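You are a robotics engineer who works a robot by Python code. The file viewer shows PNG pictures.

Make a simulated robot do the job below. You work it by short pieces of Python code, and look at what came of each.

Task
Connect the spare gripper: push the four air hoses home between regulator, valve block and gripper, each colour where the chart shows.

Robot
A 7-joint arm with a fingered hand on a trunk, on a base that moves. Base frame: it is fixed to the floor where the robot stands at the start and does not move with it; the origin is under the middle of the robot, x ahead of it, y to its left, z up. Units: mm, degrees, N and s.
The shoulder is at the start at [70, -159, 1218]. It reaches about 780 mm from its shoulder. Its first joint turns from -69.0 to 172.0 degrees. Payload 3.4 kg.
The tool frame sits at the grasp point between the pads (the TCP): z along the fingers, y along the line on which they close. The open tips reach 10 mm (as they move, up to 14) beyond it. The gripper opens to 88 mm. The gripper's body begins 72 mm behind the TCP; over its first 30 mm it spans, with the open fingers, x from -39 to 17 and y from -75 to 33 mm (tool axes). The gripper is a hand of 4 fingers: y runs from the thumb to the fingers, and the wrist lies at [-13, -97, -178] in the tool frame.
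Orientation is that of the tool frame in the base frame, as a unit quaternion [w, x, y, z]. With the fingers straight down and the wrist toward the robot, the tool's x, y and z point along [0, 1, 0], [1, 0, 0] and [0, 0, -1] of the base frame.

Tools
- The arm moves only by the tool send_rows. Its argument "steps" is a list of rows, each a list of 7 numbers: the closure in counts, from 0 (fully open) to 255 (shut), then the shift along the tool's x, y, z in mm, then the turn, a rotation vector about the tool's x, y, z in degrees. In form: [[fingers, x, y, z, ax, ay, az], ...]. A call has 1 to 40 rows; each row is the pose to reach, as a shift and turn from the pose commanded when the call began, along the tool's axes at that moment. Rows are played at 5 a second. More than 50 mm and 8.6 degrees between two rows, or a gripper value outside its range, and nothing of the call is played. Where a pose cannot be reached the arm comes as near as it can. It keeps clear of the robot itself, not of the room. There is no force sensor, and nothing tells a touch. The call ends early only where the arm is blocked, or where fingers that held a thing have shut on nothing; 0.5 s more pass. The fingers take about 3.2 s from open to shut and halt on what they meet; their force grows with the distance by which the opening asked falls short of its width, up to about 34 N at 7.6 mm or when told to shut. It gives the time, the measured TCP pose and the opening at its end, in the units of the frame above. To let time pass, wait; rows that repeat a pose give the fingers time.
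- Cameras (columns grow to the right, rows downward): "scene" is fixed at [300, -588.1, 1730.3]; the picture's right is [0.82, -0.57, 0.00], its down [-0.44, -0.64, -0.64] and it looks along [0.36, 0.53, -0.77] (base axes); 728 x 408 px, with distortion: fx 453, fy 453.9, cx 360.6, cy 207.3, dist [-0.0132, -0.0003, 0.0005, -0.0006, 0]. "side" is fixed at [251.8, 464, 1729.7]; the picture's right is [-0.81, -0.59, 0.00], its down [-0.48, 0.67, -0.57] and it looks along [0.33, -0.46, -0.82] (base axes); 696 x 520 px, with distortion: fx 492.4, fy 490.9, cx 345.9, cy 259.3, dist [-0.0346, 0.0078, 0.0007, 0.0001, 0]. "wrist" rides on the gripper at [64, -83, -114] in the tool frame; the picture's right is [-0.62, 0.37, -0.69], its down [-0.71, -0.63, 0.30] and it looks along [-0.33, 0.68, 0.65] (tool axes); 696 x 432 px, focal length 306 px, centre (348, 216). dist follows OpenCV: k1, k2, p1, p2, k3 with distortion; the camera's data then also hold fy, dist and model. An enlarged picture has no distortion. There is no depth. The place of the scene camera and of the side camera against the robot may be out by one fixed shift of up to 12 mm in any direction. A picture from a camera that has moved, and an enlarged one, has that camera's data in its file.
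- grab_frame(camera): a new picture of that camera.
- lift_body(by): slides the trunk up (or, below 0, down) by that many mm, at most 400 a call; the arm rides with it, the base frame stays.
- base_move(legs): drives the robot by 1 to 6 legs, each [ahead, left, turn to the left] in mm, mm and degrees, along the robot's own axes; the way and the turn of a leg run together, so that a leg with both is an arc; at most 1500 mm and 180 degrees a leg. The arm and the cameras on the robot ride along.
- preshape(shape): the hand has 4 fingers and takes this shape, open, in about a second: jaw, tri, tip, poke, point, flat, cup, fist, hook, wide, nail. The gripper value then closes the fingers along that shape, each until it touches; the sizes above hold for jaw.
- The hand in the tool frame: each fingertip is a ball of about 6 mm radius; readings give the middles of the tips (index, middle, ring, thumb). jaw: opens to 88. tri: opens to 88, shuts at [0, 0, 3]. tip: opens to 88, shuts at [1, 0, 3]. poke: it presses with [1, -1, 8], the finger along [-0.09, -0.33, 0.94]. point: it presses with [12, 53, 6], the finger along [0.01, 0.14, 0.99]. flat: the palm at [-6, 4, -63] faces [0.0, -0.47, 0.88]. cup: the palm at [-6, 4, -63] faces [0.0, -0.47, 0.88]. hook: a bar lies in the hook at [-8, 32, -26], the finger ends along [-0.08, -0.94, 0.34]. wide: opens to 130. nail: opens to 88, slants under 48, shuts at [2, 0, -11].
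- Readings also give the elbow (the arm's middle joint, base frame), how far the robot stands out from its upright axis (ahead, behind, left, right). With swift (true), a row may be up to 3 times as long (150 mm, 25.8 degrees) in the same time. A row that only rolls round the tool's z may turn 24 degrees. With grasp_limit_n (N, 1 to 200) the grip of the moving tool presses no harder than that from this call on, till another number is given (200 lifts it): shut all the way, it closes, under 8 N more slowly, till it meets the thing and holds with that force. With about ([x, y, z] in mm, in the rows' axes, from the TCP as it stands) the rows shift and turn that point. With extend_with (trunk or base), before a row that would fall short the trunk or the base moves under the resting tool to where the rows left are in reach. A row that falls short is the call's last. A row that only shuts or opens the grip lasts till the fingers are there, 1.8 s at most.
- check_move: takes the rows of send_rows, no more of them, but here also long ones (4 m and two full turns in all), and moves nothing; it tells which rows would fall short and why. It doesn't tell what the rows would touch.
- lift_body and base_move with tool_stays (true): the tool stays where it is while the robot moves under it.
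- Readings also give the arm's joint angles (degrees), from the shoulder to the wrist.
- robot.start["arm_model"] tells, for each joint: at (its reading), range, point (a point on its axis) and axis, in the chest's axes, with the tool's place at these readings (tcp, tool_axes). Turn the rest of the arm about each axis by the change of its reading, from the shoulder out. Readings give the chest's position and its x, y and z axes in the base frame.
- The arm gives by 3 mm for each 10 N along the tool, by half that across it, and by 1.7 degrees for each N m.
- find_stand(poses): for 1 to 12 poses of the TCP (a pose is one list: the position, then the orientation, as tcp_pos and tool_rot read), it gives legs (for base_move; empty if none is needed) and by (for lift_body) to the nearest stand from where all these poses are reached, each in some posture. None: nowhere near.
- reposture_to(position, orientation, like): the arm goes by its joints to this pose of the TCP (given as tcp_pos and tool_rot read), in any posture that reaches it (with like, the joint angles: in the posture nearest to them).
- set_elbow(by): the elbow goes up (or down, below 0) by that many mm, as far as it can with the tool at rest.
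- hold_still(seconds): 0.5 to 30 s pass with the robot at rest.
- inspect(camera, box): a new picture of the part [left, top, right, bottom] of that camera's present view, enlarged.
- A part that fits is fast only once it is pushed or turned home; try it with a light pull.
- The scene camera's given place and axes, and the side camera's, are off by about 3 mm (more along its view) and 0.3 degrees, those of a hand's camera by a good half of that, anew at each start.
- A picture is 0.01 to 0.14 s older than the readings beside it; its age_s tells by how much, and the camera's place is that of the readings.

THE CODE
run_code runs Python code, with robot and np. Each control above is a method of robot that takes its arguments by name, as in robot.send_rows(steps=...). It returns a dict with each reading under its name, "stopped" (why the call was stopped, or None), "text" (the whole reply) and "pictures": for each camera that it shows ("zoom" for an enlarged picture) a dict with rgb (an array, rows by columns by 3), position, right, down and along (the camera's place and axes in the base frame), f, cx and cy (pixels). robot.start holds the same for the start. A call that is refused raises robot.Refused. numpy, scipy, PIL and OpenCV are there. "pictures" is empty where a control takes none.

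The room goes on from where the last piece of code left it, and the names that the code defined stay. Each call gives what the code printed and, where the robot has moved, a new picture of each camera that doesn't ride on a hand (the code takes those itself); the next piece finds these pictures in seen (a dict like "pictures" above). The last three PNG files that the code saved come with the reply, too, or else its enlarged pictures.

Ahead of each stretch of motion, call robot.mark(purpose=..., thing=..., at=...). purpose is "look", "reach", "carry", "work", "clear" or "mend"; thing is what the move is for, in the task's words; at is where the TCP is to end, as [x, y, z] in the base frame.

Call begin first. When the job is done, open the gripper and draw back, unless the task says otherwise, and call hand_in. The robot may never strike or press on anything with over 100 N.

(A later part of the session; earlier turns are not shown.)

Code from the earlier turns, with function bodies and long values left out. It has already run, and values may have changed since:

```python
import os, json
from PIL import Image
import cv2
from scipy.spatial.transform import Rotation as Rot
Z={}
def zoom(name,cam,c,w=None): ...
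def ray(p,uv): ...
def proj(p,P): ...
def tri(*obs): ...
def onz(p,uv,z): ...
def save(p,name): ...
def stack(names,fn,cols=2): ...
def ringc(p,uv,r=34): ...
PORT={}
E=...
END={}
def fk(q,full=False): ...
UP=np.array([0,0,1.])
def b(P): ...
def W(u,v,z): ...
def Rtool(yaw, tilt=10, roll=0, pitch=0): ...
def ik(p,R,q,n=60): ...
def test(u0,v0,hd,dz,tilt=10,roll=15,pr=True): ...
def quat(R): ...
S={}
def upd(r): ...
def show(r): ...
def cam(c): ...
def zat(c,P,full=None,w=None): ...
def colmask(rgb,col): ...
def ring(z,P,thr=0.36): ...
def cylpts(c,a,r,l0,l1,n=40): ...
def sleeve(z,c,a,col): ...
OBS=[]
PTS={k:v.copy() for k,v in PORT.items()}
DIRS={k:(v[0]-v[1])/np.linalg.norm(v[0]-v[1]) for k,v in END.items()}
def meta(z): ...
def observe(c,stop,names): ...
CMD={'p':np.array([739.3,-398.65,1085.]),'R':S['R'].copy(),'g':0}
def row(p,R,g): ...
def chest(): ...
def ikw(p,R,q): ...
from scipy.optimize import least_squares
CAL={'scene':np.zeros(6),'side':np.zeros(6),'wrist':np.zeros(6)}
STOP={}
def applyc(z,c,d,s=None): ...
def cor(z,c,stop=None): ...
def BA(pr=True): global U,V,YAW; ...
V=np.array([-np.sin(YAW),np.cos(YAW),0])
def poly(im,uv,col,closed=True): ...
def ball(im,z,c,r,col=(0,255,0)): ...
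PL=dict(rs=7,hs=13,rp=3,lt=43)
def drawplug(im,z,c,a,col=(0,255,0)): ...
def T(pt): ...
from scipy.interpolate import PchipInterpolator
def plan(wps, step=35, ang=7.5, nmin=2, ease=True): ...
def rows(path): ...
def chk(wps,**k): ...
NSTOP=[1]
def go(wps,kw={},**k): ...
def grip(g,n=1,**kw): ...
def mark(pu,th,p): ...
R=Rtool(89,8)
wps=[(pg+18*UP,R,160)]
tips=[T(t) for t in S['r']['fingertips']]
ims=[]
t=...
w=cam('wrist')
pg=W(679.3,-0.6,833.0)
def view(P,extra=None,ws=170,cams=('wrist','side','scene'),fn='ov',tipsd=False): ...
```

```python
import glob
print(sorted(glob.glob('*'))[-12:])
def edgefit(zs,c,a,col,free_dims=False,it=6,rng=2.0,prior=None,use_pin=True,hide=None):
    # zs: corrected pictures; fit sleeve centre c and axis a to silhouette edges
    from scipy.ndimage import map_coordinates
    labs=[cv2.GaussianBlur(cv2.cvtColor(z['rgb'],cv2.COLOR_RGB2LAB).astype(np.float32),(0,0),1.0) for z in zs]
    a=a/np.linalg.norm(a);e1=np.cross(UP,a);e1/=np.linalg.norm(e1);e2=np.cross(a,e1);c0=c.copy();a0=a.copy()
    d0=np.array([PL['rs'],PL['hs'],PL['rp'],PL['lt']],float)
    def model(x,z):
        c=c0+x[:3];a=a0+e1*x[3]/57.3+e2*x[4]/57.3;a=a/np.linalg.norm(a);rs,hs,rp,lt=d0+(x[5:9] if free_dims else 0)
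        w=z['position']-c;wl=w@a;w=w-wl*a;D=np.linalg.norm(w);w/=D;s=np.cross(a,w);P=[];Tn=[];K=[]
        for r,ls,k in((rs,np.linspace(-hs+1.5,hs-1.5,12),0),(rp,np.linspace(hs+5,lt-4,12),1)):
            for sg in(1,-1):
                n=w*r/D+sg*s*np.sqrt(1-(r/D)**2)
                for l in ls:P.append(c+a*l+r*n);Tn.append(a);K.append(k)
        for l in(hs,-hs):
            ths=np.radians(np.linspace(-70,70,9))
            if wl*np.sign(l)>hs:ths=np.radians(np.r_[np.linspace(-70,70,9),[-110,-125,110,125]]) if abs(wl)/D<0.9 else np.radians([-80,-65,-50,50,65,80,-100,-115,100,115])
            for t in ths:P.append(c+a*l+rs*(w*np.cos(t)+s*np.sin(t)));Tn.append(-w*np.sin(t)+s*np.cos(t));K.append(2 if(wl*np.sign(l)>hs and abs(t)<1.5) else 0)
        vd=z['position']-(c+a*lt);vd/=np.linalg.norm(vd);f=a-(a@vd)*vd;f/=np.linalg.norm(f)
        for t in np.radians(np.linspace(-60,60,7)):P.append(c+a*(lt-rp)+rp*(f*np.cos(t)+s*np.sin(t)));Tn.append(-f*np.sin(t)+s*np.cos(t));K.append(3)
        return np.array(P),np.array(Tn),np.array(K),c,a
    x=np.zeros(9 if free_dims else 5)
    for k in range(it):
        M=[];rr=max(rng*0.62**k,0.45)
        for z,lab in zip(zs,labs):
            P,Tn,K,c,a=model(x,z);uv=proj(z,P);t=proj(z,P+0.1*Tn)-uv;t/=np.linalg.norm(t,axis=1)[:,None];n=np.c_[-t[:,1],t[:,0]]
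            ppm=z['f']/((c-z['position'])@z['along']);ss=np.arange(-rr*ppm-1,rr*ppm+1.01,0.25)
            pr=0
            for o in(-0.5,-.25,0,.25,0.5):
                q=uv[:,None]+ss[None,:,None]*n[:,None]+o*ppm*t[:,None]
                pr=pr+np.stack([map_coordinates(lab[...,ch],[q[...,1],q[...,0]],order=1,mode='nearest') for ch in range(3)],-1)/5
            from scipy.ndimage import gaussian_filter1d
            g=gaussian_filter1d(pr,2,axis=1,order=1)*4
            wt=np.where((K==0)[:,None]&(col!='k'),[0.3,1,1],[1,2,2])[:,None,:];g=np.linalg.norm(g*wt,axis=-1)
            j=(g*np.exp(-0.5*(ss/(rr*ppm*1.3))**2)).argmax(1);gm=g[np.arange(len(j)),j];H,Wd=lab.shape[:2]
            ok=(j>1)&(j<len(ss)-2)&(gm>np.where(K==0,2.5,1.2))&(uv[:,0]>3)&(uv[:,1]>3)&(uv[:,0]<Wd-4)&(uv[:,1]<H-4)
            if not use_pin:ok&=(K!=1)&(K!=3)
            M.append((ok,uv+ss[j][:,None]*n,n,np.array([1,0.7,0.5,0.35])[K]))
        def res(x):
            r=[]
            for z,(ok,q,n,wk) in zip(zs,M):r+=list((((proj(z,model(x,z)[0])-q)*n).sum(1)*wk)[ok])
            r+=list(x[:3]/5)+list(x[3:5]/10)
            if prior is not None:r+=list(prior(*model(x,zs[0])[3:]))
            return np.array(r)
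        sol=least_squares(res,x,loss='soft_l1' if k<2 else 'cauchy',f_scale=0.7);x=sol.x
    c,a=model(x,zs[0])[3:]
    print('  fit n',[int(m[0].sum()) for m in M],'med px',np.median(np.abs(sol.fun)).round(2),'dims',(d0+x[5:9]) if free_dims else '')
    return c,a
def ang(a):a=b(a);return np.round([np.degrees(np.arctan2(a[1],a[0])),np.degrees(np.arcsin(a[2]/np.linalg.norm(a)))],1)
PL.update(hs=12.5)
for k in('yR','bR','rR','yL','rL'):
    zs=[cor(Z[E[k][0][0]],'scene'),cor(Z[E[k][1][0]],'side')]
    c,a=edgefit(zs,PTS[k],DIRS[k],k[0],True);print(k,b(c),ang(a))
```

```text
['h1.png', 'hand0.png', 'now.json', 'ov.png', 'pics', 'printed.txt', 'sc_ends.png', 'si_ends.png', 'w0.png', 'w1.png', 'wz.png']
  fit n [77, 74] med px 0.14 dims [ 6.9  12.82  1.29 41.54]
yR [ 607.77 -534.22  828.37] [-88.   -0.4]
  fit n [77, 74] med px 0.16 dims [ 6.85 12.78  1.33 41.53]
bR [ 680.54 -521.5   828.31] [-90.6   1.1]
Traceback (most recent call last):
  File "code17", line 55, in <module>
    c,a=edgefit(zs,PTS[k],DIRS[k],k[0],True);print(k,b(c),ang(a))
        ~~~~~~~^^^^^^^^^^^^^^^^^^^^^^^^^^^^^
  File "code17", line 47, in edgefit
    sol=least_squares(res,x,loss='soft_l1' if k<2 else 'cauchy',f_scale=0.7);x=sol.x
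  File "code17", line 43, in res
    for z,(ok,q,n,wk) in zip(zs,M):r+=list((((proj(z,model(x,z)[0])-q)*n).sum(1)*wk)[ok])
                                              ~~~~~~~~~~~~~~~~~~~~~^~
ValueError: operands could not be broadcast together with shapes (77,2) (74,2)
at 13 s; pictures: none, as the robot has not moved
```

```python
from scipy.ndimage import map_coordinates,gaussian_filter1d
def edgefit(zs,c,a,col,free_dims=False,it=7,rng=2.0,prior=None,use_pin=True,pr_=True):
    labs=[cv2.GaussianBlur(cv2.cvtColor(z['rgb'],cv2.COLOR_RGB2LAB).astype(np.float32),(0,0),1.0) for z in zs]
    a=a/np.linalg.norm(a);e1=np.cross(UP,a);e1/=np.linalg.norm(e1);e2=np.cross(a,e1);c0=c.copy();a0=a.copy()
    d0=np.array([PL['rs'],PL['hs'],PL['rp'],PL['lt']],float)
    cm=[colmask(z['rgb'],col).astype(np.uint8) for z in zs];cm=[cv2.dilate(m,np.ones((9,9))) for m in cm]
    def model(x,z):
        c=c0+x[:3];a=a0+e1*x[3]/57.3+e2*x[4]/57.3;a=a/np.linalg.norm(a);rs,hs,rp,lt=d0+(x[5:9] if free_dims else 0)
        w=z['position']-c;w=w-(w@a)*a;wl=(z['position']-c0)@a0;D=np.linalg.norm(w);w/=D;s=np.cross(a,w);P=[];Tn=[];K=[]
        for r,ls,k in((rs,np.linspace(-hs+1.5,hs-1.5,12),0),(rp,np.linspace(hs+5,lt-4,12),1)):
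            for sg in(1,-1):
                n=w*r/D+sg*s*np.sqrt(1-(r/D)**2)
                for l in ls:P.append(c+a*l+r*n);Tn.append(a);K.append(k)
        for sg in(1,-1):
            vis=wl*sg>12.5;ths=np.radians(np.r_[np.linspace(-70,70,9),[-110,-125,-140,110,125,140]] if vis else np.linspace(-70,70,9))
            for t in ths:P.append(c+a*sg*hs+rs*(w*np.cos(t)+s*np.sin(t)));Tn.append(-w*np.sin(t)+s*np.cos(t));K.append(2 if(vis and abs(t)<1.5) else 0)
        vd=z['position']-(c+a*lt);vd/=np.linalg.norm(vd);f=a-(a@vd)*vd;f/=np.linalg.norm(f)
        for t in np.radians(np.linspace(-60,60,7)):P.append(c+a*(lt-rp)+rp*(f*np.cos(t)+s*np.sin(t)));Tn.append(-f*np.sin(t)+s*np.cos(t));K.append(3)
        return np.array(P),np.array(Tn),np.array(K),c,a
    x=np.zeros(9 if free_dims else 5)
    for k in range(it):
        M=[];rr=max(rng*0.62**k,0.5)
        for z,lab,m in zip(zs,labs,cm):
            P,Tn,K,c,a=model(x,z);uv=proj(z,P);t=proj(z,P+0.1*Tn)-uv;t/=np.linalg.norm(t,axis=1)[:,None];n=np.c_[-t[:,1],t[:,0]]
            ppm=z['f']/((c-z['position'])@z['along']);ss=np.arange(-rr*ppm-1,rr*ppm+1.01,0.25);pr=0
            for o in(-0.5,-.25,0,.25,0.5):
                q=uv[:,None]+ss[None,:,None]*n[:,None]+o*ppm*t[:,None]
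                pr=pr+np.stack([map_coordinates(lab[...,ch],[q[...,1],q[...,0]],order=1,mode='nearest') for ch in range(3)],-1)/5
            g=gaussian_filter1d(pr,2,axis=1,order=1)*4
            wt=np.where((K==0)[:,None]&(col!='k'),[0.3,1,1],[1,2,2])[:,None,:];g=np.linalg.norm(g*wt,axis=-1)
            pk=np.zeros_like(g);pk[:,1:-1]=g[:,1:-1]*((g[:,1:-1]>=g[:,2:])&(g[:,1:-1]>=g[:,:-2]))
            j=(pk*np.exp(-0.5*(ss/(rr*ppm*1.3))**2)).argmax(1);gm=pk[np.arange(len(j)),j];H,Wd=lab.shape[:2];q=uv+ss[j][:,None]*n
            ok=(gm>np.where(K==0,2.0,0.9))&(q[:,0]>3)&(q[:,1]>3)&(q[:,0]<Wd-4)&(q[:,1]<H-4)
            ok&=(K%2==1)|(m[np.clip(q[:,1],0,H-1).astype(int),np.clip(q[:,0],0,Wd-1).astype(int)]>0)
            if not use_pin or k<3:ok&=(K%2==0)
            M.append((ok,q,n,np.array([1,0.7,0.4,0.3])[K]))
        def res(x):
            r=[]
            for z,(ok,q,n,wk) in zip(zs,M):r+=list((((proj(z,model(x,z)[0])-q)*n).sum(1)*wk)[ok])
            r+=list(x[:3]/5)+list(x[3:5]/10)+list(x[5:]/1)
            if prior is not None:r+=list(prior(*model(x,zs[0])[3:]))
            return np.array(r)
        sol=least_squares(res,x,loss='soft_l1',f_scale=0.5);x=sol.x
    c,a=model(x,zs[0])[3:]
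    if pr_:print('  fit n',[int(m[0].sum()) for m in M],'med px',np.median(np.abs(sol.fun)).round(2),(d0+x[5:9]) if free_dims else '')
    return c,a
def blob(z,col,near):
    ppm=z['f']/((near-z['position'])@z['along']);k=int(ppm*9)|1
    m=cv2.morphologyEx(colmask(z['rgb'],col).astype(np.uint8),cv2.MORPH_OPEN,cv2.getStructuringElement(cv2.MORPH_ELLIPSE,(k,k)))
    n,l,st,ce=cv2.connectedComponentsWithStats(m);i=min(range(1,n),key=lambda i:np.linalg.norm(ce[i]-proj(z,near)));return ce[i]
zs_=cor(Z['side'],'side');c=onz(zs_,(1115-696,266),829.2);a=onz(zs_,(1052-696,405),828.5)-c
zs=[cor(zat('wrist',c+0.3*a,w=190),'wrist'),cor(zat('side',c+0.3*a),'side')]
c,a=edgefit(zs,c,a,'b',True,rng=3);print(b(c),ang(a))
ims=[]
for z in zs:
    im=z['rgb'].copy();drawplug(im,z,c,a);ims.append(im)
stack(ims,'ov');cb,ab=c,a
for k in('yR','bR','rR','yL','bL'):
    zs=[cor(Z[E[k][0][0]],'scene'),cor(Z[E[k][1][0]],'side')]
    c,a=edgefit(zs,PTS[k],DIRS[k],k[0],True);print(k,b(c),ang(a))
```

```text
fit n [78, 73] med px 0.38 [ 6.81 12.39  2.83 42.91]
[660.15   2.95 830.99] [98.1  0.2]
  fit n [79, 79] med px 0.26 [ 6.92 12.76  3.18 42.76]
yR [ 607.79 -534.15  828.32] [-88.1  -0. ]
  fit n [79, 79] med px 0.17 [ 6.85 12.8   3.05 42.91]
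bR [ 680.5  -521.36  828.34] [-89.9  -0.4]
  fit n [79, 79] med px 0.35 [ 6.83 12.81  3.13 42.7 ]
rR [ 557.11 -406.68  827.64] [-90.2   0.9]
  fit n [79, 79] med px 0.12 [ 6.9  12.85  3.15 43.  ]
yL [592.21 -11.43 826.97] [91.8 -0. ]
  fit n [79, 79] med px 0.12 [ 6.87 12.94  3.15 42.98]
bL [680.24   1.62 827.23] [90.4  0.6]
at 13 s; pictures: ov.png
```

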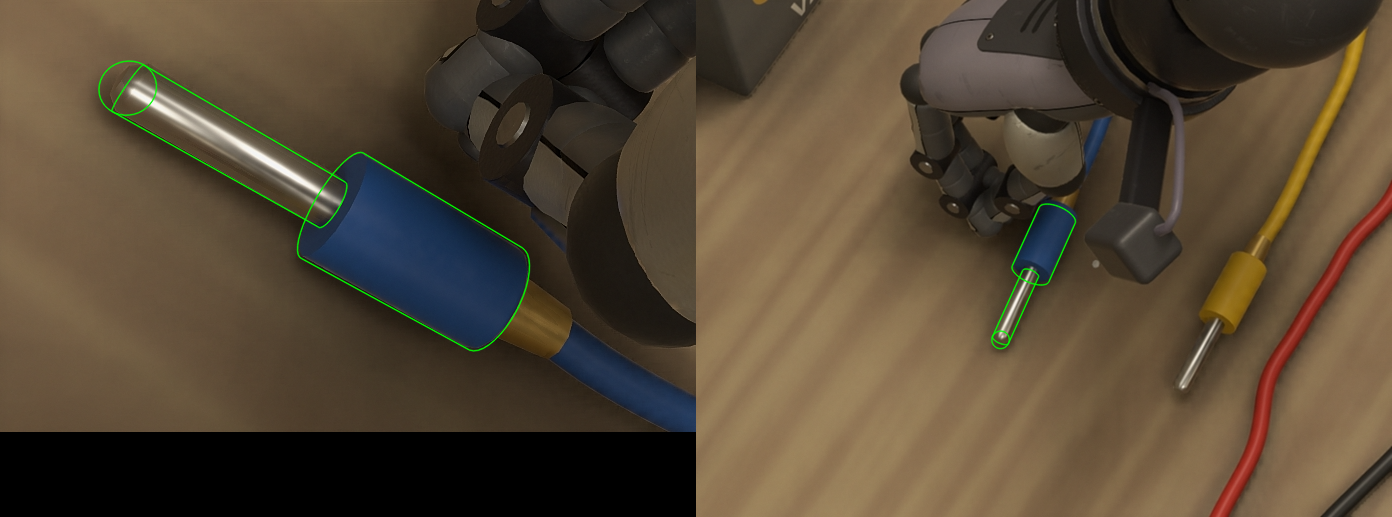

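```python
fs=sorted(glob.glob('pics/*'));print(len(fs),fs[-5:])
print(Image.open(fs[-1]).info)
```

```text
262 ['pics/129_zoom.png', 'pics/130_side.json', 'pics/130_side.png', 'pics/131_zoom.json', 'pics/131_zoom.png']
{}
at 13 s; pictures: none, as the robot has not moved
```

```python
print(open('pics/131_zoom.json').read())
def loadz(m):
    for f in sorted(glob.glob('pics/*_zoom.json')):
        j=json.load(open(f))
        if abs(j['cx']-m['cx'])<0.06 and abs(j['cy']-m['cy'])<0.06 and np.allclose(j['position'],m['position'],atol=0.06):
            z=dict(m);z['rgb']=np.array(Image.open(f[:-4]+'png').convert('RGB'));return z
PL.update(rs=6.95,hs=13,rp=3.15,lt=43)
NEW=[];ims=[]
for c,s,m,n,uv in OBS:
    if n in PORT:NEW.append((c,s,m,n,uv))
    elif n in END:
        z=loadz(m);zc=cor(z,c,s);a0=DIRS[n]*[1,1,0];c0=onz(zc,uv,828)
        cc,a=edgefit([zc],c0,a0,n[0],prior=lambda c,a:[a[2]*57.3/0.1,(c[2]-828)/1.0]);print(c,s,n,b(cc),ang(a),np.round(proj(zc,cc)-uv,1))
        NEW.append((c,s,m,n,proj(zc,cc)));NEW.append((c,s,m,n+'t',proj(zc,cc+40*a)))
        if n=='bL':
            im=z['rgb'].copy();drawplug(im,zc,cc,a);ims.append(im)
stack(ims,'ov')
```

```text
{"position": [251.8, 464.0, 1729.7], "right": [-0.8104, -0.5858, 0.0], "down": [-0.481, 0.6654, -0.5709], "along": [0.3344, -0.4626, -0.821], "f": 2943.4, "cx": 695.0, "cy": -16.0, "age_s": 0.103}
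  fit n [79] med px 0.08 
scene 0 yL [591.98 -12.17 827.79] [91.8 -0. ] [4.2 3.2]
  fit n [79] med px 0.17 
scene 0 rR [ 557.2  -406.67  827.61] [-89.8  -0. ] [2.6 2. ]
  fit n [79] med px 0.21 
scene 0 yR [ 608.14 -534.22  827.77] [-88.  -0.] [2.4 1.3]
  fit n [79] med px 0.36 
scene 0 bR [ 680.97 -521.5   827.57] [-90.4  -0. ] [1.1 0.7]
  fit n [79] med px 0.2 
side 0 rL [557.03 117.08 827.38] [89.9  0. ] [-2.6  4. ]
  fit n [79] med px 0.16 
side 0 yL [591.9  -11.04 827.72] [91.7  0. ] [-3.4  5.6]
  fit n [79] med px 0.12 
side 0 bL [679.96   1.81 827.65] [90.1  0. ] [-3.   4.2]
  fit n [79] med px 0.31 
wrist 0 yR [ 607.64 -533.34  827.86] [-88.4   0. ] [-4.4 -1.9]
  fit n [77] med px 0.17 
wrist 0 bR [ 680.53 -521.03  827.31] [-90.1   0. ] [-3.8 -3. ]
  fit n [79] med px 0.12 
scene 0 bL [679.89   1.13 827.85] [90.2  0. ] [1.3 1.5]
  fit n [79] med px 0.12 
scene 0 rL [556.74 116.07 827.76] [90.2 -0. ] [1.7 1.6]
  fit n [79] med px 0.28 
scene 0 kL [513.92 234.36 827.65] [89.9 -0. ] [1.5 1.8]
  fit n [78] med px 0.22 
side 0 kL [514.22 235.35 827.4 ] [89.5 -0. ] [ 0.3 -0. ]
  fit n [78] med px 0.14 
side 0 bR [ 680.56 -521.48  827.86] [-90.1  -0. ] [-0.3  1.5]
  fit n [79] med px 0.13 
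side 0 yR [ 607.81 -534.33  827.8 ] [-88.4  -0. ] [-0.7  1.7]
  fit n [79] med px 0.22 
side 0 rR [ 556.87 -406.25  827.7 ] [-90.1  -0. ] [-0.3  2.1]
  fit n [79] med px 0.52 
scene 0 kR [ 510.39 -289.11  827.81] [-93.4   0. ] [0.5 1.1]
  fit n [79] med px 0.23 
side 0 kR [ 510.37 -288.2   827.58] [-90.5  -0. ] [-0.1  2.7]
  fit n [71] med px 0.41 
wrist 1 bL [680.14   2.14 827.16] [89.8 -0. ] [-4.8 -3.3]
  fit n [55] med px 0.51 
wrist 2 bL [680.41   1.62 826.98] [90.  0.] [-5.7 -3. ]
at 13 s; pictures: ov.png
```

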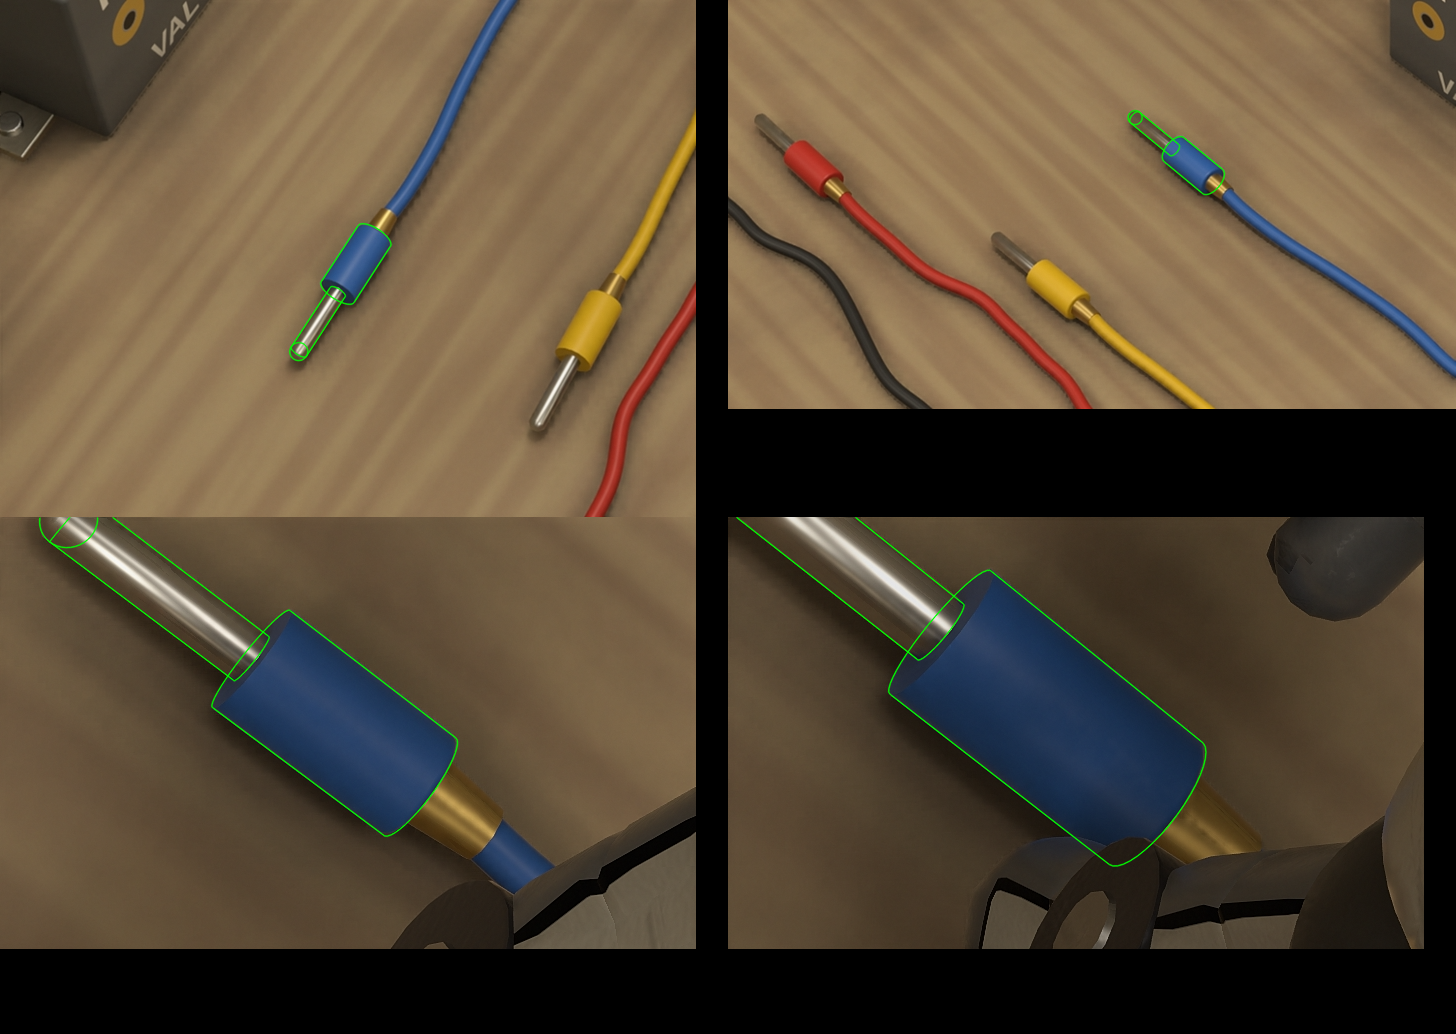

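```python
OBS[:]=NEW
def fitlying(cname,c0,a0,col,z0,stop=None,rng=3.0):
    z=zat(cname,c0+14*a0/np.linalg.norm(a0),w=190 if cname=='wrist' else None)
    if z is None:return None
    zc=cor(z,cname,stop);c0=onz(zc,blob(zc,col,c0),z0)
    c,a=edgefit([zc],c0,a0*[1,1,0],col,prior=lambda c,a:[a[2]*57.3/0.1,(c[2]-z0)/0.05],rng=rng)
    im=z['rgb'].copy();drawplug(im,zc,c,a);print(cname,b(c),ang(a));return c,a,im,z,zc
ims=[]
for cn in('side','wrist'):
    c,a,im,z,zc=fitlying(cn,cb,ab,'b',827.5);ims.append(im)
    OBS.append((cn,NSTOP[0],meta(z),'bL2',proj(zc,c)));OBS.append((cn,NSTOP[0],meta(z),'bL2t',proj(zc,c+40*a)));PTS['bL2']=c;PTS['bL2t']=c+40*a
c,a=edgefit([zc],c,a,'b',rng=1);print('wrist alone',b(c),ang(a))
stack(ims,'ov');BA()
```

```text
fit n [79] med px 0.34 
side [661.64  -0.21 827.5 ] [97.8  0. ]
  fit n [79] med px 0.44 
wrist [661.93   1.55 827.49] [97.7  0. ]
  fit n [79] med px 0.43 
wrist alone [662.34   1.31 826.57] [98.  1.]
cost 8.872271253702674 66 row yaw 9.467926992258354
{'scene': array([-2.47, -0.07,  6.73, -0.41,  0.01, -0.1 ]), 'side': array([-4.19,  0.25,  8.19,  0.06,  0.13,  0.14]), 'wrist': array([ 0.07,  0.12,  0.4 , -0.01, -0.  ,  0.09])} sd wrist [1.54 1.55 1.58 0.13 0.14 0.11]
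{0: array([ 0.12,  0.22,  0.15,  0.05, -0.03, -0.01]), 1: array([-0.08,  0.12, -0.3 ,  0.01,  0.03, -0.02]), 2: array([-0.05, -0.15, -0.02, -0.01,  0.01, -0.01]), 4: array([ 0.04, -0.18,  0.09, -0.01, -0.01, -0.  ])}
A [792.63 -74.91 864.78] [1.81 1.7  1.88]
B [ 792.61 -117.09  864.77] [1.82 1.71 1.88]
BLOW [ 792.3  -346.55  864.77] [1.91 1.84 1.88]
C [ 792.53 -159.19  864.75] [1.83 1.73 1.88]
CLOSE [ 792.34 -302.53  864.75] [1.89 1.82 1.88]
IN [792.72 -32.89 864.75] [1.81 1.7  1.88]
OPEN [ 792.21 -390.6   864.75] [1.94 1.87 1.88]
OUT [792.96 114.57 864.8 ] [1.81 1.71 1.88]
bL [680.64   2.05 826.38] [1.77 1.68 1.95]
bL2 [660.11   2.7  831.54] [3.99 2.96 7.39]
bR [ 680.7  -521.39  826.41] [2.   2.03 1.96]
kL [514.81 236.06 826.31] [1.79 1.81 1.97]
kR [ 510.43 -287.91  826.32] [1.81 1.87 1.96]
rL [557.54 117.64 826.32] [1.76 1.76 1.96]
rR [ 556.95 -405.98  826.36] [1.88 1.95 1.96]
yL [592.53 -10.81 826.32] [1.76 1.74 1.96]
yR [ 607.76 -533.94  826.42] [1.95 2.05 1.96]
at 13 s; pictures: ov.png
```

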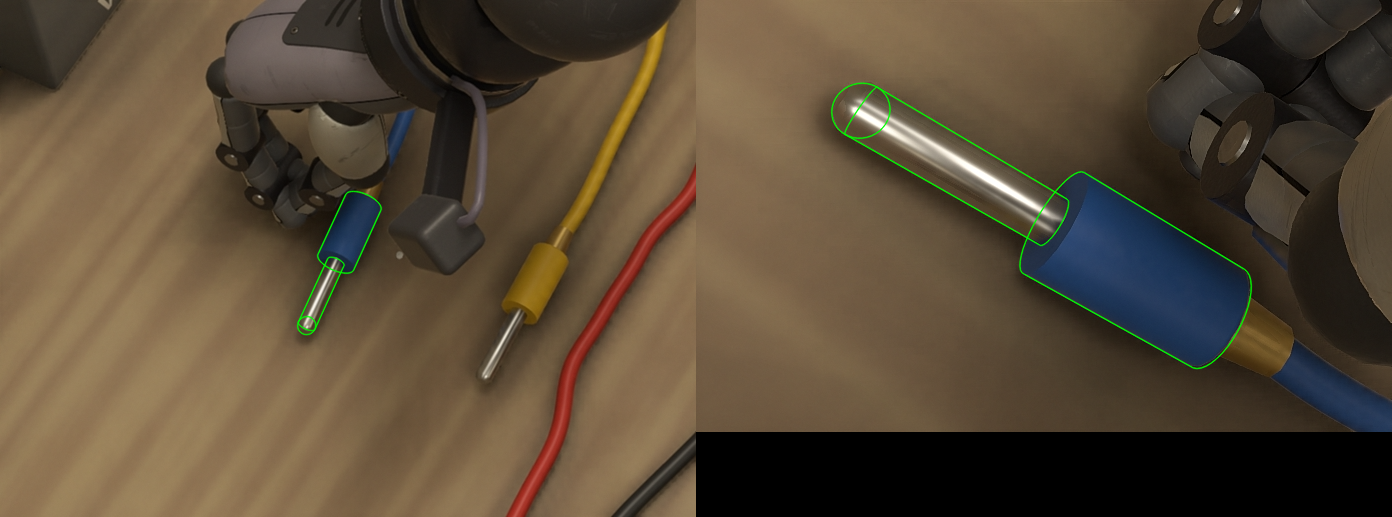

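```python
OBS[:]=[o for o in OBS if not o[3].startswith('bL2')]
R=Rtool(97.8,7,-2);a=W(np.cos(np.radians(97.8)),np.sin(np.radians(97.8)),0)
pg=W(662.5,1.0,828.0)-2.5*a
mark('mend','blue hose',pg)
go([(CMD['p']+18*UP,CMD['R'],250),(pg+22*UP,R,168),(pg,R,168)],step=12)
view(T([12,0,5]),cams=('wrist','side'),fn='ov0',tipsd=True)
grip(255,grasp_limit_n=12)
view(T([12,0,5]),cams=('wrist','side'),ws=200)
```

```text
stopped None t 15.5 tcp(b) [663.46  -2.   831.1 ] grip 29.0 q [91.5, 15.8, 41.8, 119.7, 18.2, 63.7, -45.8] tips [[6.6, 20.8, 3.6], [-7.3, 20.9, 3.3], [-21.3, -5.8, -45.9], [0.0, -21.8, 2.1]] trunk [-840.0, 0.0]
  rows 10 err [ 0.62 -0.52  3.1 ] [-0.08  0.12 -0.1 ]
stopped None t 17.6 tcp(b) [661.84  -0.82 830.1 ] grip 6.9 q [91.5, 15.7, 41.9, 119.7, 18.4, 63.6, -45.9] tips [[7.1, 6.8, 3.6], [-8.5, 7.7, 3.2], [-20.6, -5.6, -51.3], [-0.4, -14.2, 3.0]] trunk [-840.0, 0.0]
  err [-1.    0.66  2.1 ]
at 18 s; pictures: scene, side, ov0.png, ov.png
```

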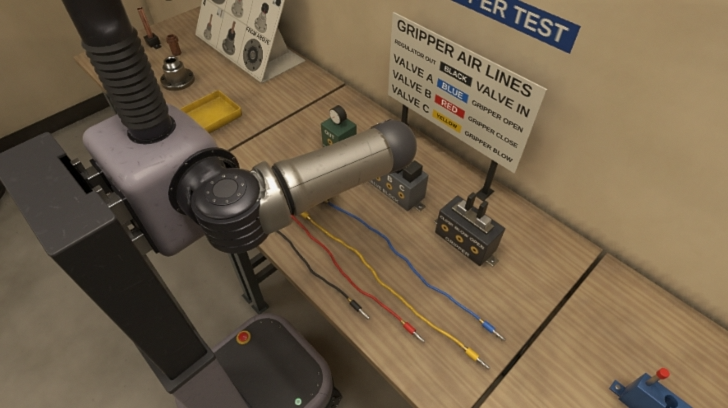

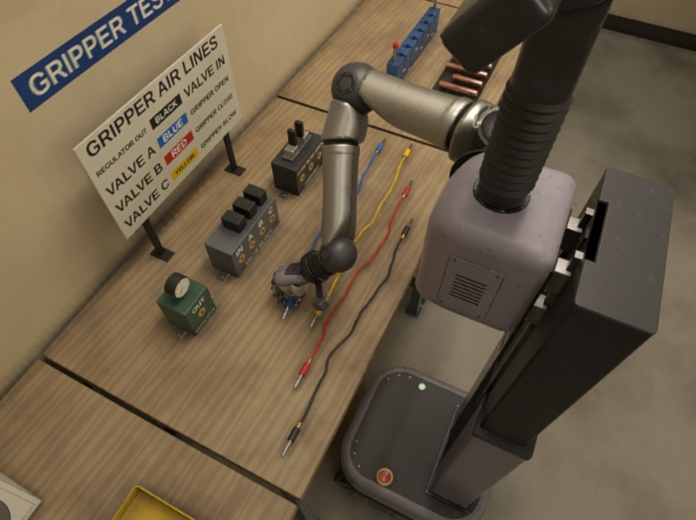

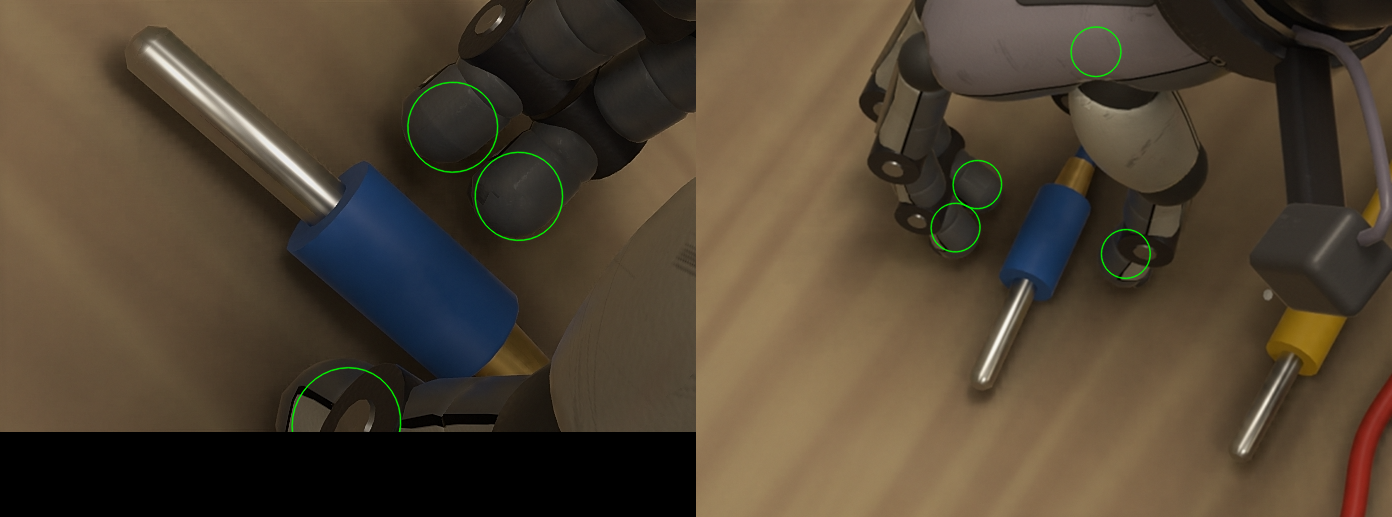

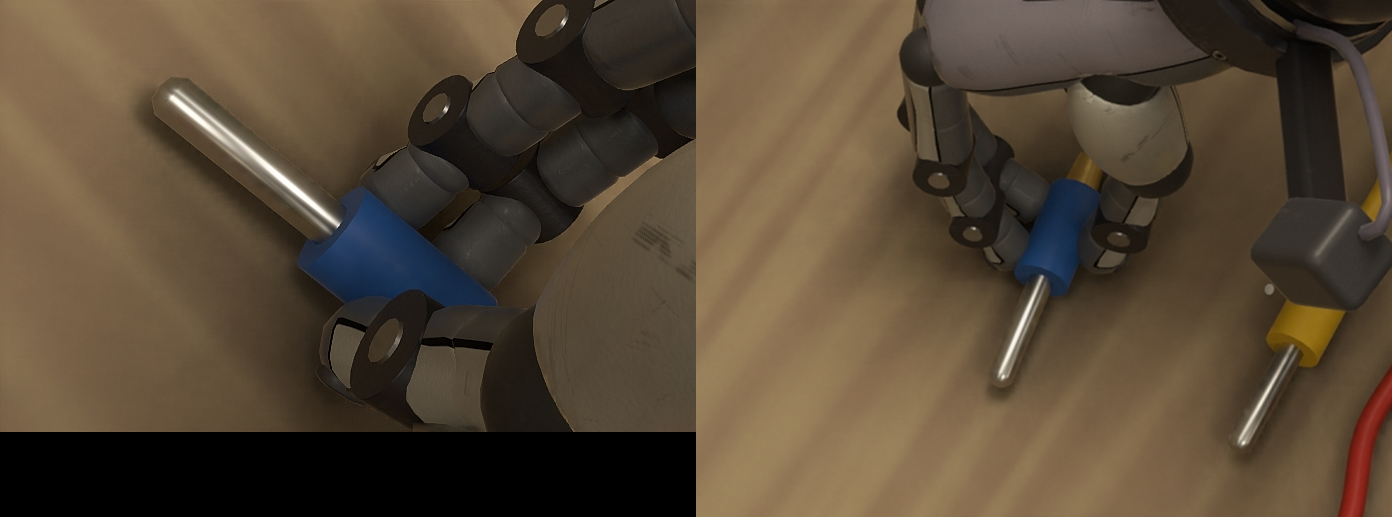

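```python
CAMT=np.array([64.0,-82.9,-114.3]);CAMR=np.array([[-0.6199,0.3687,-0.6928],[-0.7150,-0.6293,0.3048],[-0.3236,0.6842,0.6536]])
def wtool(z):
    # wrist picture with its camera data in the tool frame
    o=dict(z);o.update(position=CAMT.copy(),right=CAMR[0],down=CAMR[1],along=CAMR[2]);return applyc(o,'wrist',CAL['wrist'])
def wworld(z,p=None,R=None):
    o=wtool(z);p=S['p'] if p is None else p;R=S['R'] if R is None else R
    o.update(position=p+R@o['position'],right=R@o['right'],down=R@o['down'],along=R@o['along']);return o
H={'c':np.array([2.5,-2,3.]),'a':np.array([0.99,0,0.12])}
def inhand(col,c0=None,a0=None,rng=2.5,show_=True):
    c0=H['c'] if c0 is None else np.array(c0,float);a0=H['a'] if a0 is None else np.array(a0,float)
    z=wtool(zat('wrist',T(c0+16*a0),w=160));Z['hand']=z
    c,a=edgefit([z],c0,a0,col,rng=rng,pr_=False);c,a=edgefit([z],c,a,col,rng=1.0)
    im=z['rgb'].copy();drawplug(im,z,c,a);H.update(c=c,a=a,im=im)
    print('in hand c',c,'yaw/pitch',np.round(np.degrees([np.arctan2(a[1],a[0]),np.arcsin(a[2])]),1),'tip',c+43*a,'| world',b(T(c)),ang(S['R']@a))
    if show_:
        for t in np.array(S['r']['fingertips'])[[0,1,3]]:
            d=t-c;print('   tip along',(d@a).round(1),'off',d-(d@a)*a)
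    return im
im=inhand('b',[2,-3,3],[0.99,0.03,0.12])
z=cor(zat('side',T([12,0,5])),'side');im2=z['rgb'].copy();drawplug(im2,z,T(H['c']),S['R']@H['a']);stack([im,im2],'ov')
```

```text
fit n [63] med px 0.12 
in hand c [ 1.03 -3.94  3.31] yaw/pitch [-1.9  6.9] tip [43.7  -5.35  8.49] | world [657.84   0.07 826.83] [99.7 -0. ]
   tip along 5.7 off [ 0.41 10.93 -0.39]
   tip along -9.9 off [ 0.24 11.32  1.08]
   tip along -1.1 off [ -0.32 -10.3   -0.17]
at 18 s; pictures: ov.png
```

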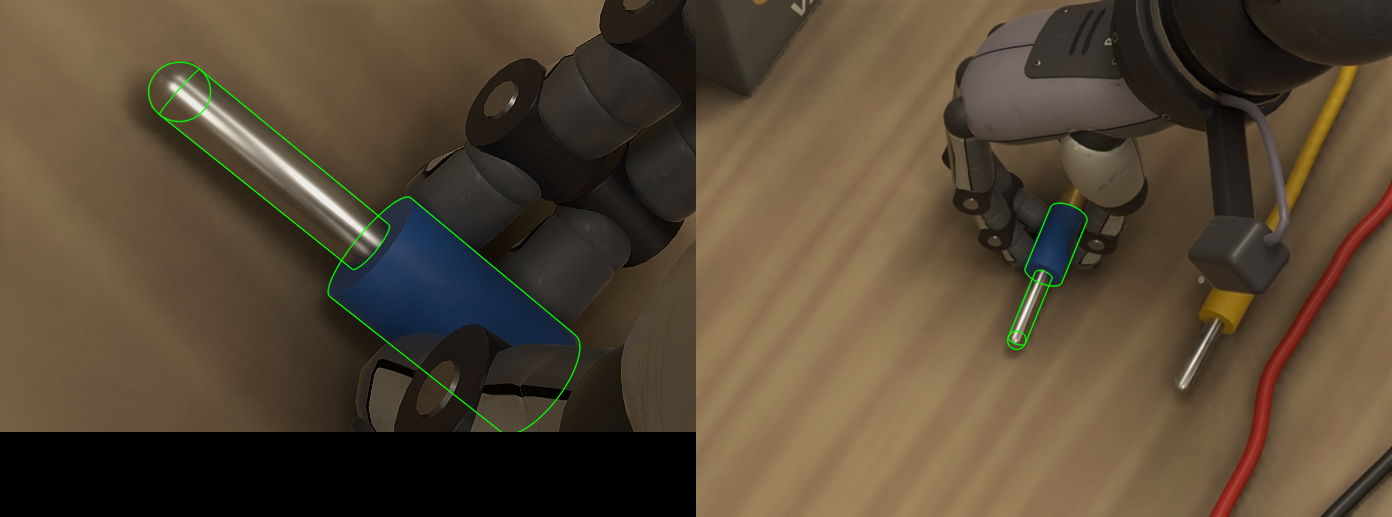

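```python
YAW=np.radians(9.47);U=np.array([np.cos(YAW),np.sin(YAW),0]);V=np.array([-np.sin(YAW),np.cos(YAW),0])
def align(R,a_tool,target):
    aw=R@a_tool;aw=aw/np.linalg.norm(aw);k=np.cross(aw,target);s=np.linalg.norm(k)
    return Rot.from_rotvec(k/max(s,1e-9)*np.arctan2(s,aw@target)).as_matrix()@R
def portpose(pn,d,roll,off=np.zeros(3)):
    R=align(Rtool(0,7,roll),H['a'],U);return PTS[pn]+off-d*U-R@(H['c']+43*H['a']),R
p,R=portpose('A',18,15)
wps=[(CMD['p']+22*UP,CMD['R'],255),(W(680,-40,872),Rtool(50,7,7),255),(p,R,255)]
if 'every row' in chk(wps,step=15):
    mark('carry','blue hose',p);go(wps,step=15)
    im=inhand('b');save(cam('wrist'),'w1')
    view(PTS['A']-20*U,lambda im,z:drawplug(im,z,T(H['c']),S['R']@H['a']))
```

```text
16 rows: every row is in reach
stopped stopped in row 6: the held thing left the tool; the commanded pose is now the measured one t 19.2 tcp(b) [669.92 -20.1  867.9 ] grip 0.0 q [92.6, 18.3, 51.6, 121.8, 39.3, 77.1, -35.5] tips [[6.9, 1.3, 3.0], [-7.8, 1.6, 3.1], [-21.5, -6.4, -47.6], [-0.2, -3.1, 1.8]] trunk [-840.0, 0.0]
  rows 16 err [-60.26  58.28   1.07] [-9.49 -8.27 71.04]
t: 19.2
tcp_pos: [664.1, 90.4, 867.9]
tool_rot: [-0.066, 0.77, 0.633, 0.035]
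grip_width: 0.0
shape: tri
fingertips: [[6.9, 1.3, 3.0], [-7.8, 1.6, 3.1], [-21.5, -6.4, -47.6], [-0.2, -3.1, 1.8]]
joint angles: [92.6, 18.3, 51.6, 121.8, 39.3, 77.1, -35.5]
elbow: [662.6, -157.0, 1212.2]
joints allow a turn about the tool's z of: [270.0, -270.0]
trunk travel left (down, up): [-840.0, 0.0]
robot x, y, heading: [284.9, 9.3, 9.9]
stands out: [423.0, 244.0, 240.0, 294.0]
chest position: [286.0, 8.1, 1217.7]
chest axes: [[0.9851, 0.1717, -0.0006], [-0.1717, 0.9851, 0.0008], [0.0008, -0.0007, 1.0]]
stopped in row 6: the held thing left the tool; the commanded pose is now the measured one
  fit n [22] med px 1.38 
in hand c [-9.7  -3.71 -2.56] yaw/pitch [-24.7  -5.2] tip [ 29.21 -21.6   -6.49] | world [663.05 -28.16 869.31] [94.1 13.8]
   tip along 12.4 off [ 5.36 10.18  6.7 ]
   tip along -1.0 off [2.81 4.89 5.57]
   tip along 7.9 off [2.31 3.91 5.09]
at 19 s; pictures: scene, side, w1.png, ov.png
```

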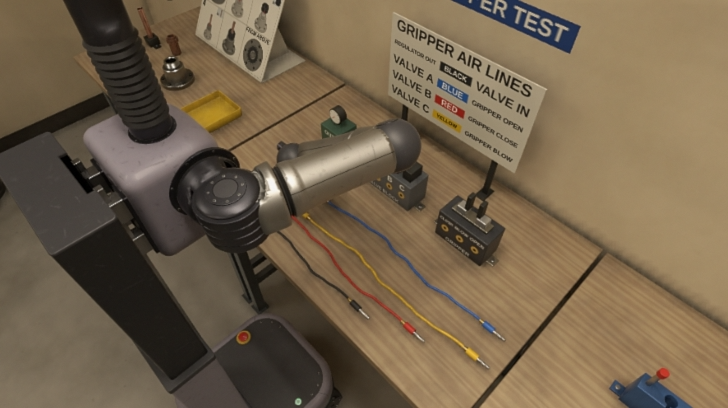

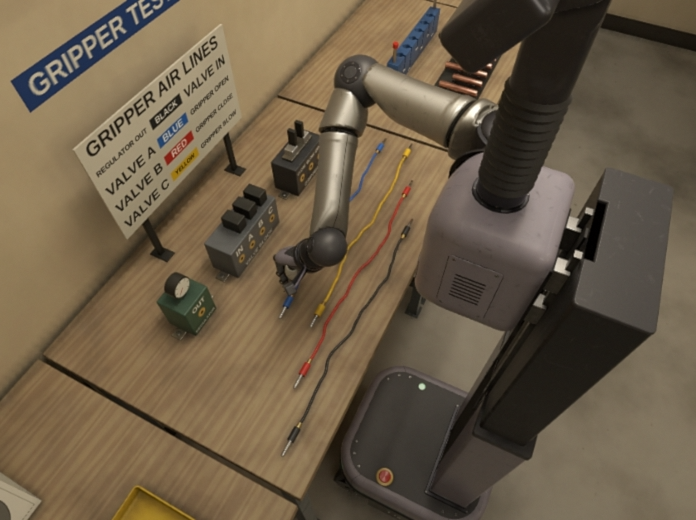

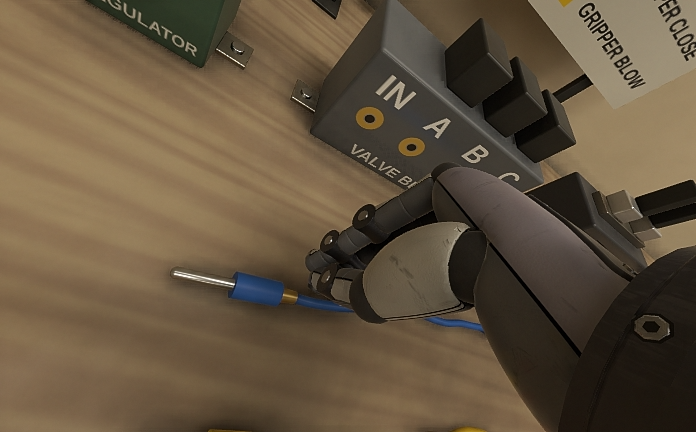

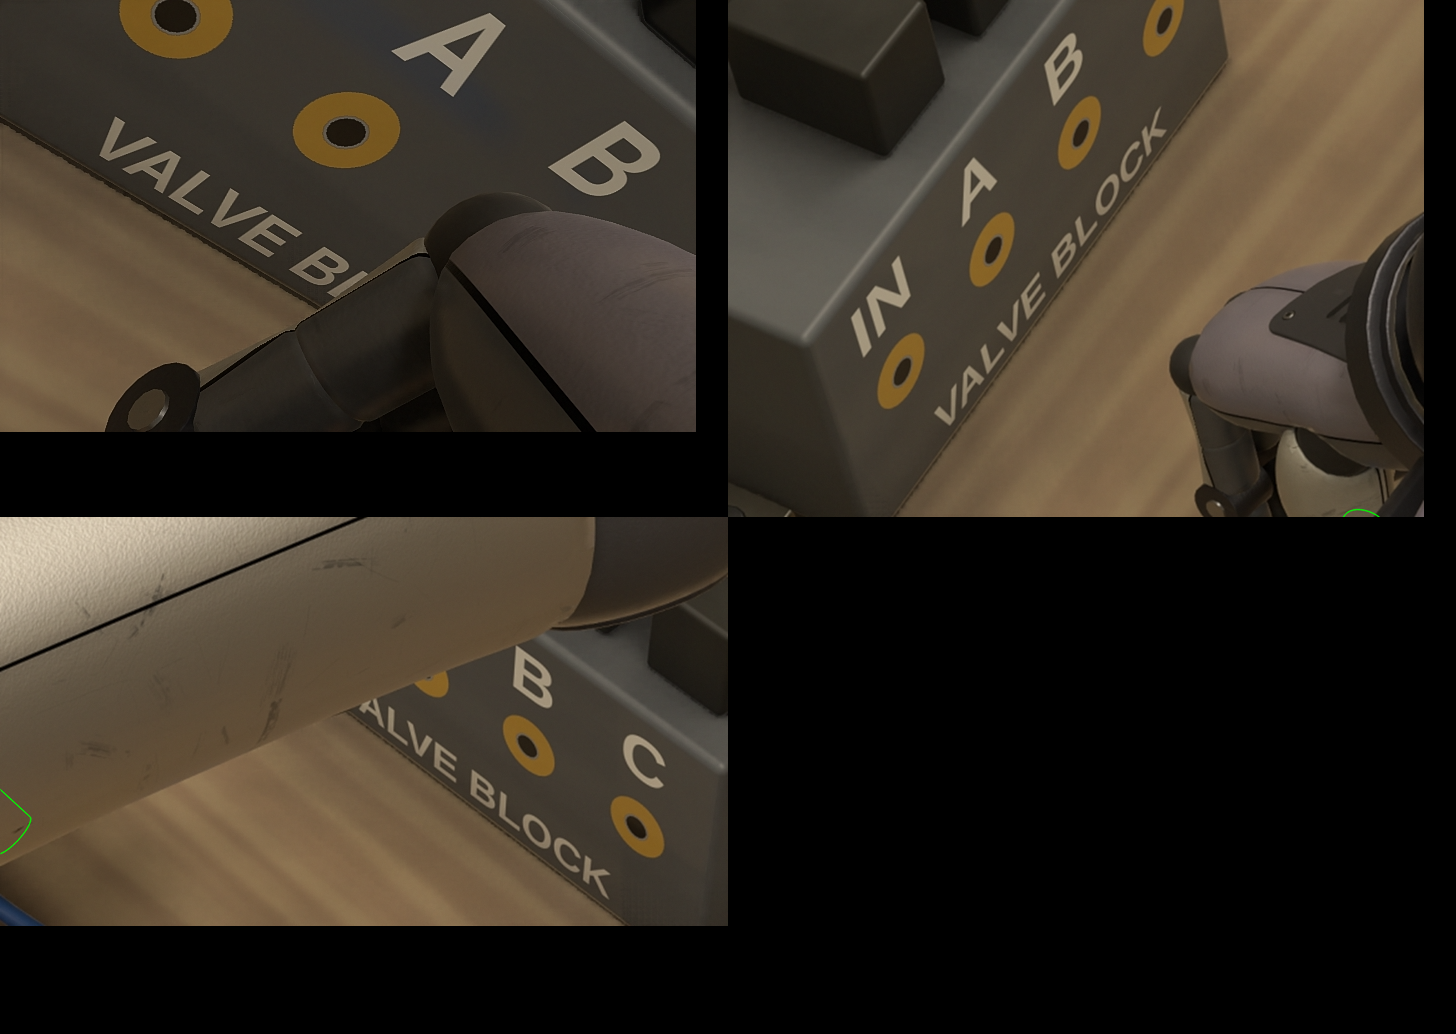

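```python
CMD.update(p=S['p'].copy(),R=S['R'].copy(),g=255)
observe('wrist',NSTOP[0],['IN','A']);BA(False);print(b(PTS['A']),b(PTS['bL']))
ims=[]
for cn in('side','wrist'):
    c,a,im,z,zc=fitlying(cn,W(658,0,826.5),W(-0.15,1,0),'b',PTS['bL'][2],NSTOP[0]);ims.append(im)
cb,ab=c,a
z=cor(zat('wrist',T([0,0,-15]),w=220),'wrist');im=z['rgb'].copy()
for t in S['r']['fingertips']:ball(im,z,T(t),6)
ims.append(im)
stack(ims,'ov')
```

```text
wrist 7 IN:[-0.6 -0.7] A:[-0.6 -0.7]
cost 9.018159410066573 68 row yaw 9.472706638319153
{'scene': array([-1.83, -0.12,  6.87, -0.41,  0.01, -0.11]), 'side': array([-3.52,  0.28,  8.41,  0.06,  0.12,  0.13]), 'wrist': array([ 0.33, -0.1 ,  0.81, -0.  ,  0.02,  0.1 ])} sd wrist [1.48 1.47 1.53 0.13 0.13 0.11]
[793.48 -73.87 864.79] [681.33   2.92 826.38]
  fit n [76] med px 0.14 
side [663.12   1.36 826.38] [95.  0.]
  fit n [79] med px 0.15 
wrist [663.68   1.46 826.36] [95.2  0. ]
at 19 s; pictures: ov.png
```

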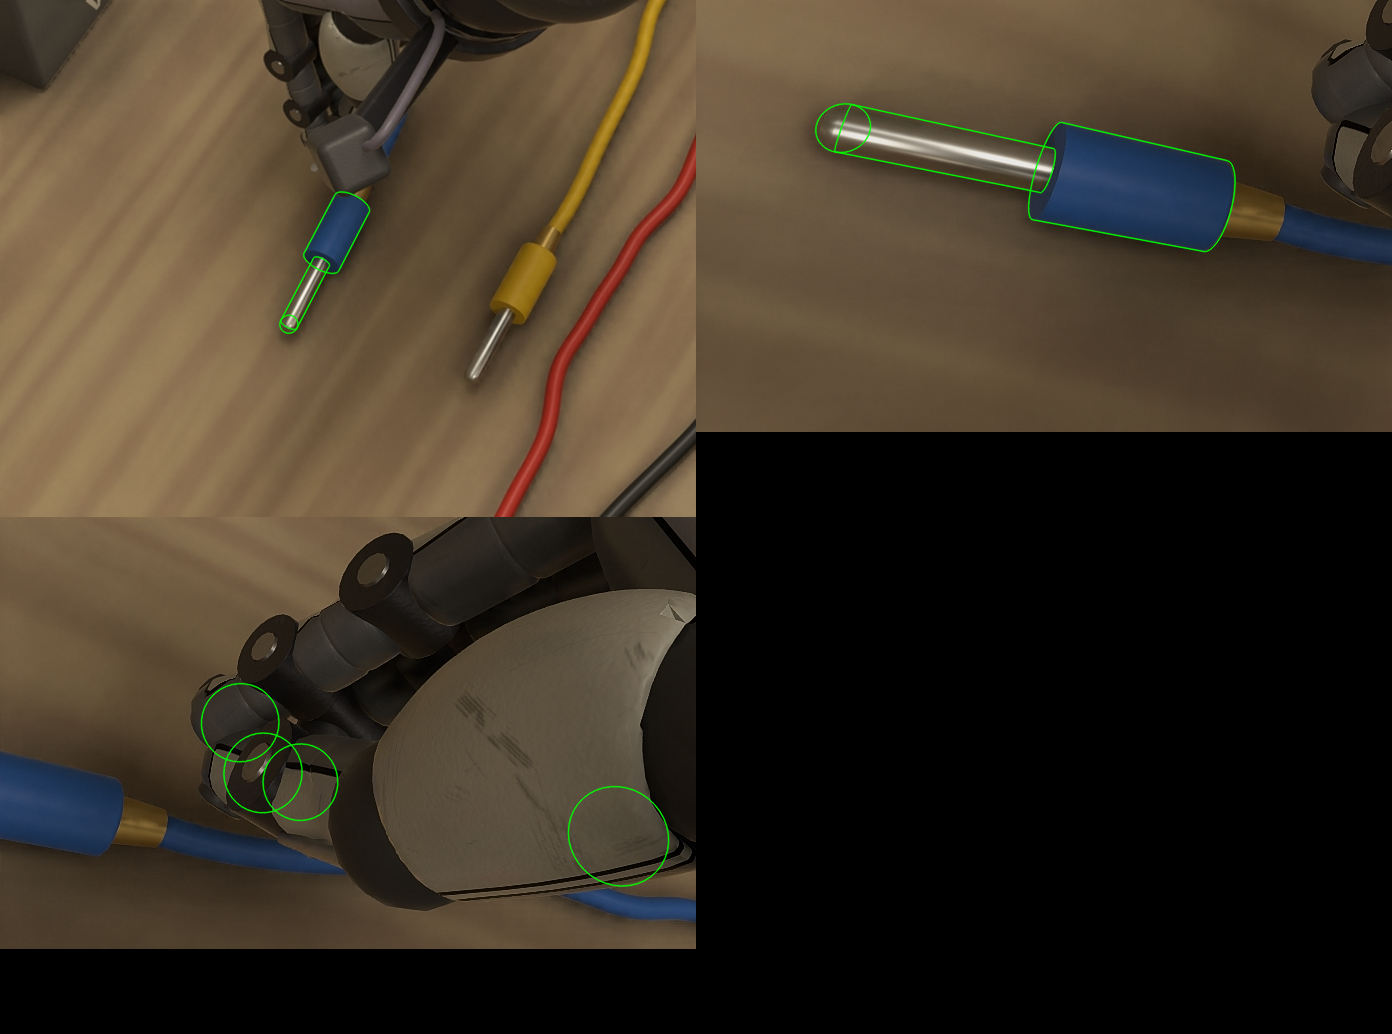

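```python
def go(wps,kw={},**k):
    path=plan(wps,**k);r=upd(robot.send_rows(steps=rows(path),**kw));NSTOP[0]+=1
    CMD.update(p=np.array(path[-1][0]),R=path[-1][1],g=round(path[-1][2]))
    show(r);print('  rows',len(path),'err',b(S['p']-CMD['p']),b(Rot.from_matrix(S['R']@CMD['R'].T).as_rotvec(degrees=True)))
    if r['stopped']:CMD.update(p=S['p'].copy(),R=S['R'].copy())
    return r
R=Rtool(95.1,0,0);pg=cb-4*ab;pg[2]=836
mark('mend','blue hose',pg)
r=upd(robot.preshape(shape='nail'));show(r);CMD['g']=0
go([(pg+12*UP,R,140),(pg,R,178)],step=12)
z=cor(zat('wrist',T([0,0,-15]),w=220),'wrist');im=z['rgb'].copy()
z2=cor(zat('side',T([0,0,-15]),w=70),'side');im2=z2['rgb'].copy()
for t in S['r']['fingertips']:ball(im,z,T(t),6);ball(im2,z2,T(t),6)
stack([z['rgb'],z2['rgb'],im,im2],'ov')
```

```text
stopped None t 20.1 tcp(b) [670.02 -20.11 867.7 ] grip 80.1 q [92.6, 18.3, 51.6, 121.8, 39.3, 77.2, -35.5] tips [[1.6, 46.2, 2.7], [-7.8, -3.5, -39.0], [-20.4, -6.3, -46.7], [0.8, -46.2, 2.1]] trunk [-840.0, 0.0]
stopped None t 23.3 tcp(b) [662.41  -3.74 835.2 ] grip 27.0 q [93.4, 11.3, 43.8, 118.7, 30.0, 68.3, -49.8] tips [[2.3, 17.2, -11.7], [-6.6, -3.2, -40.1], [-20.4, -6.3, -46.7], [1.1, -20.0, -11.5]] trunk [-840.0, 0.0]
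  rows 12 err [-1.63 -1.22 -0.8 ] [ 0.32 -0.01 -0.19]
at 23 s; pictures: scene, side, ov.png
```

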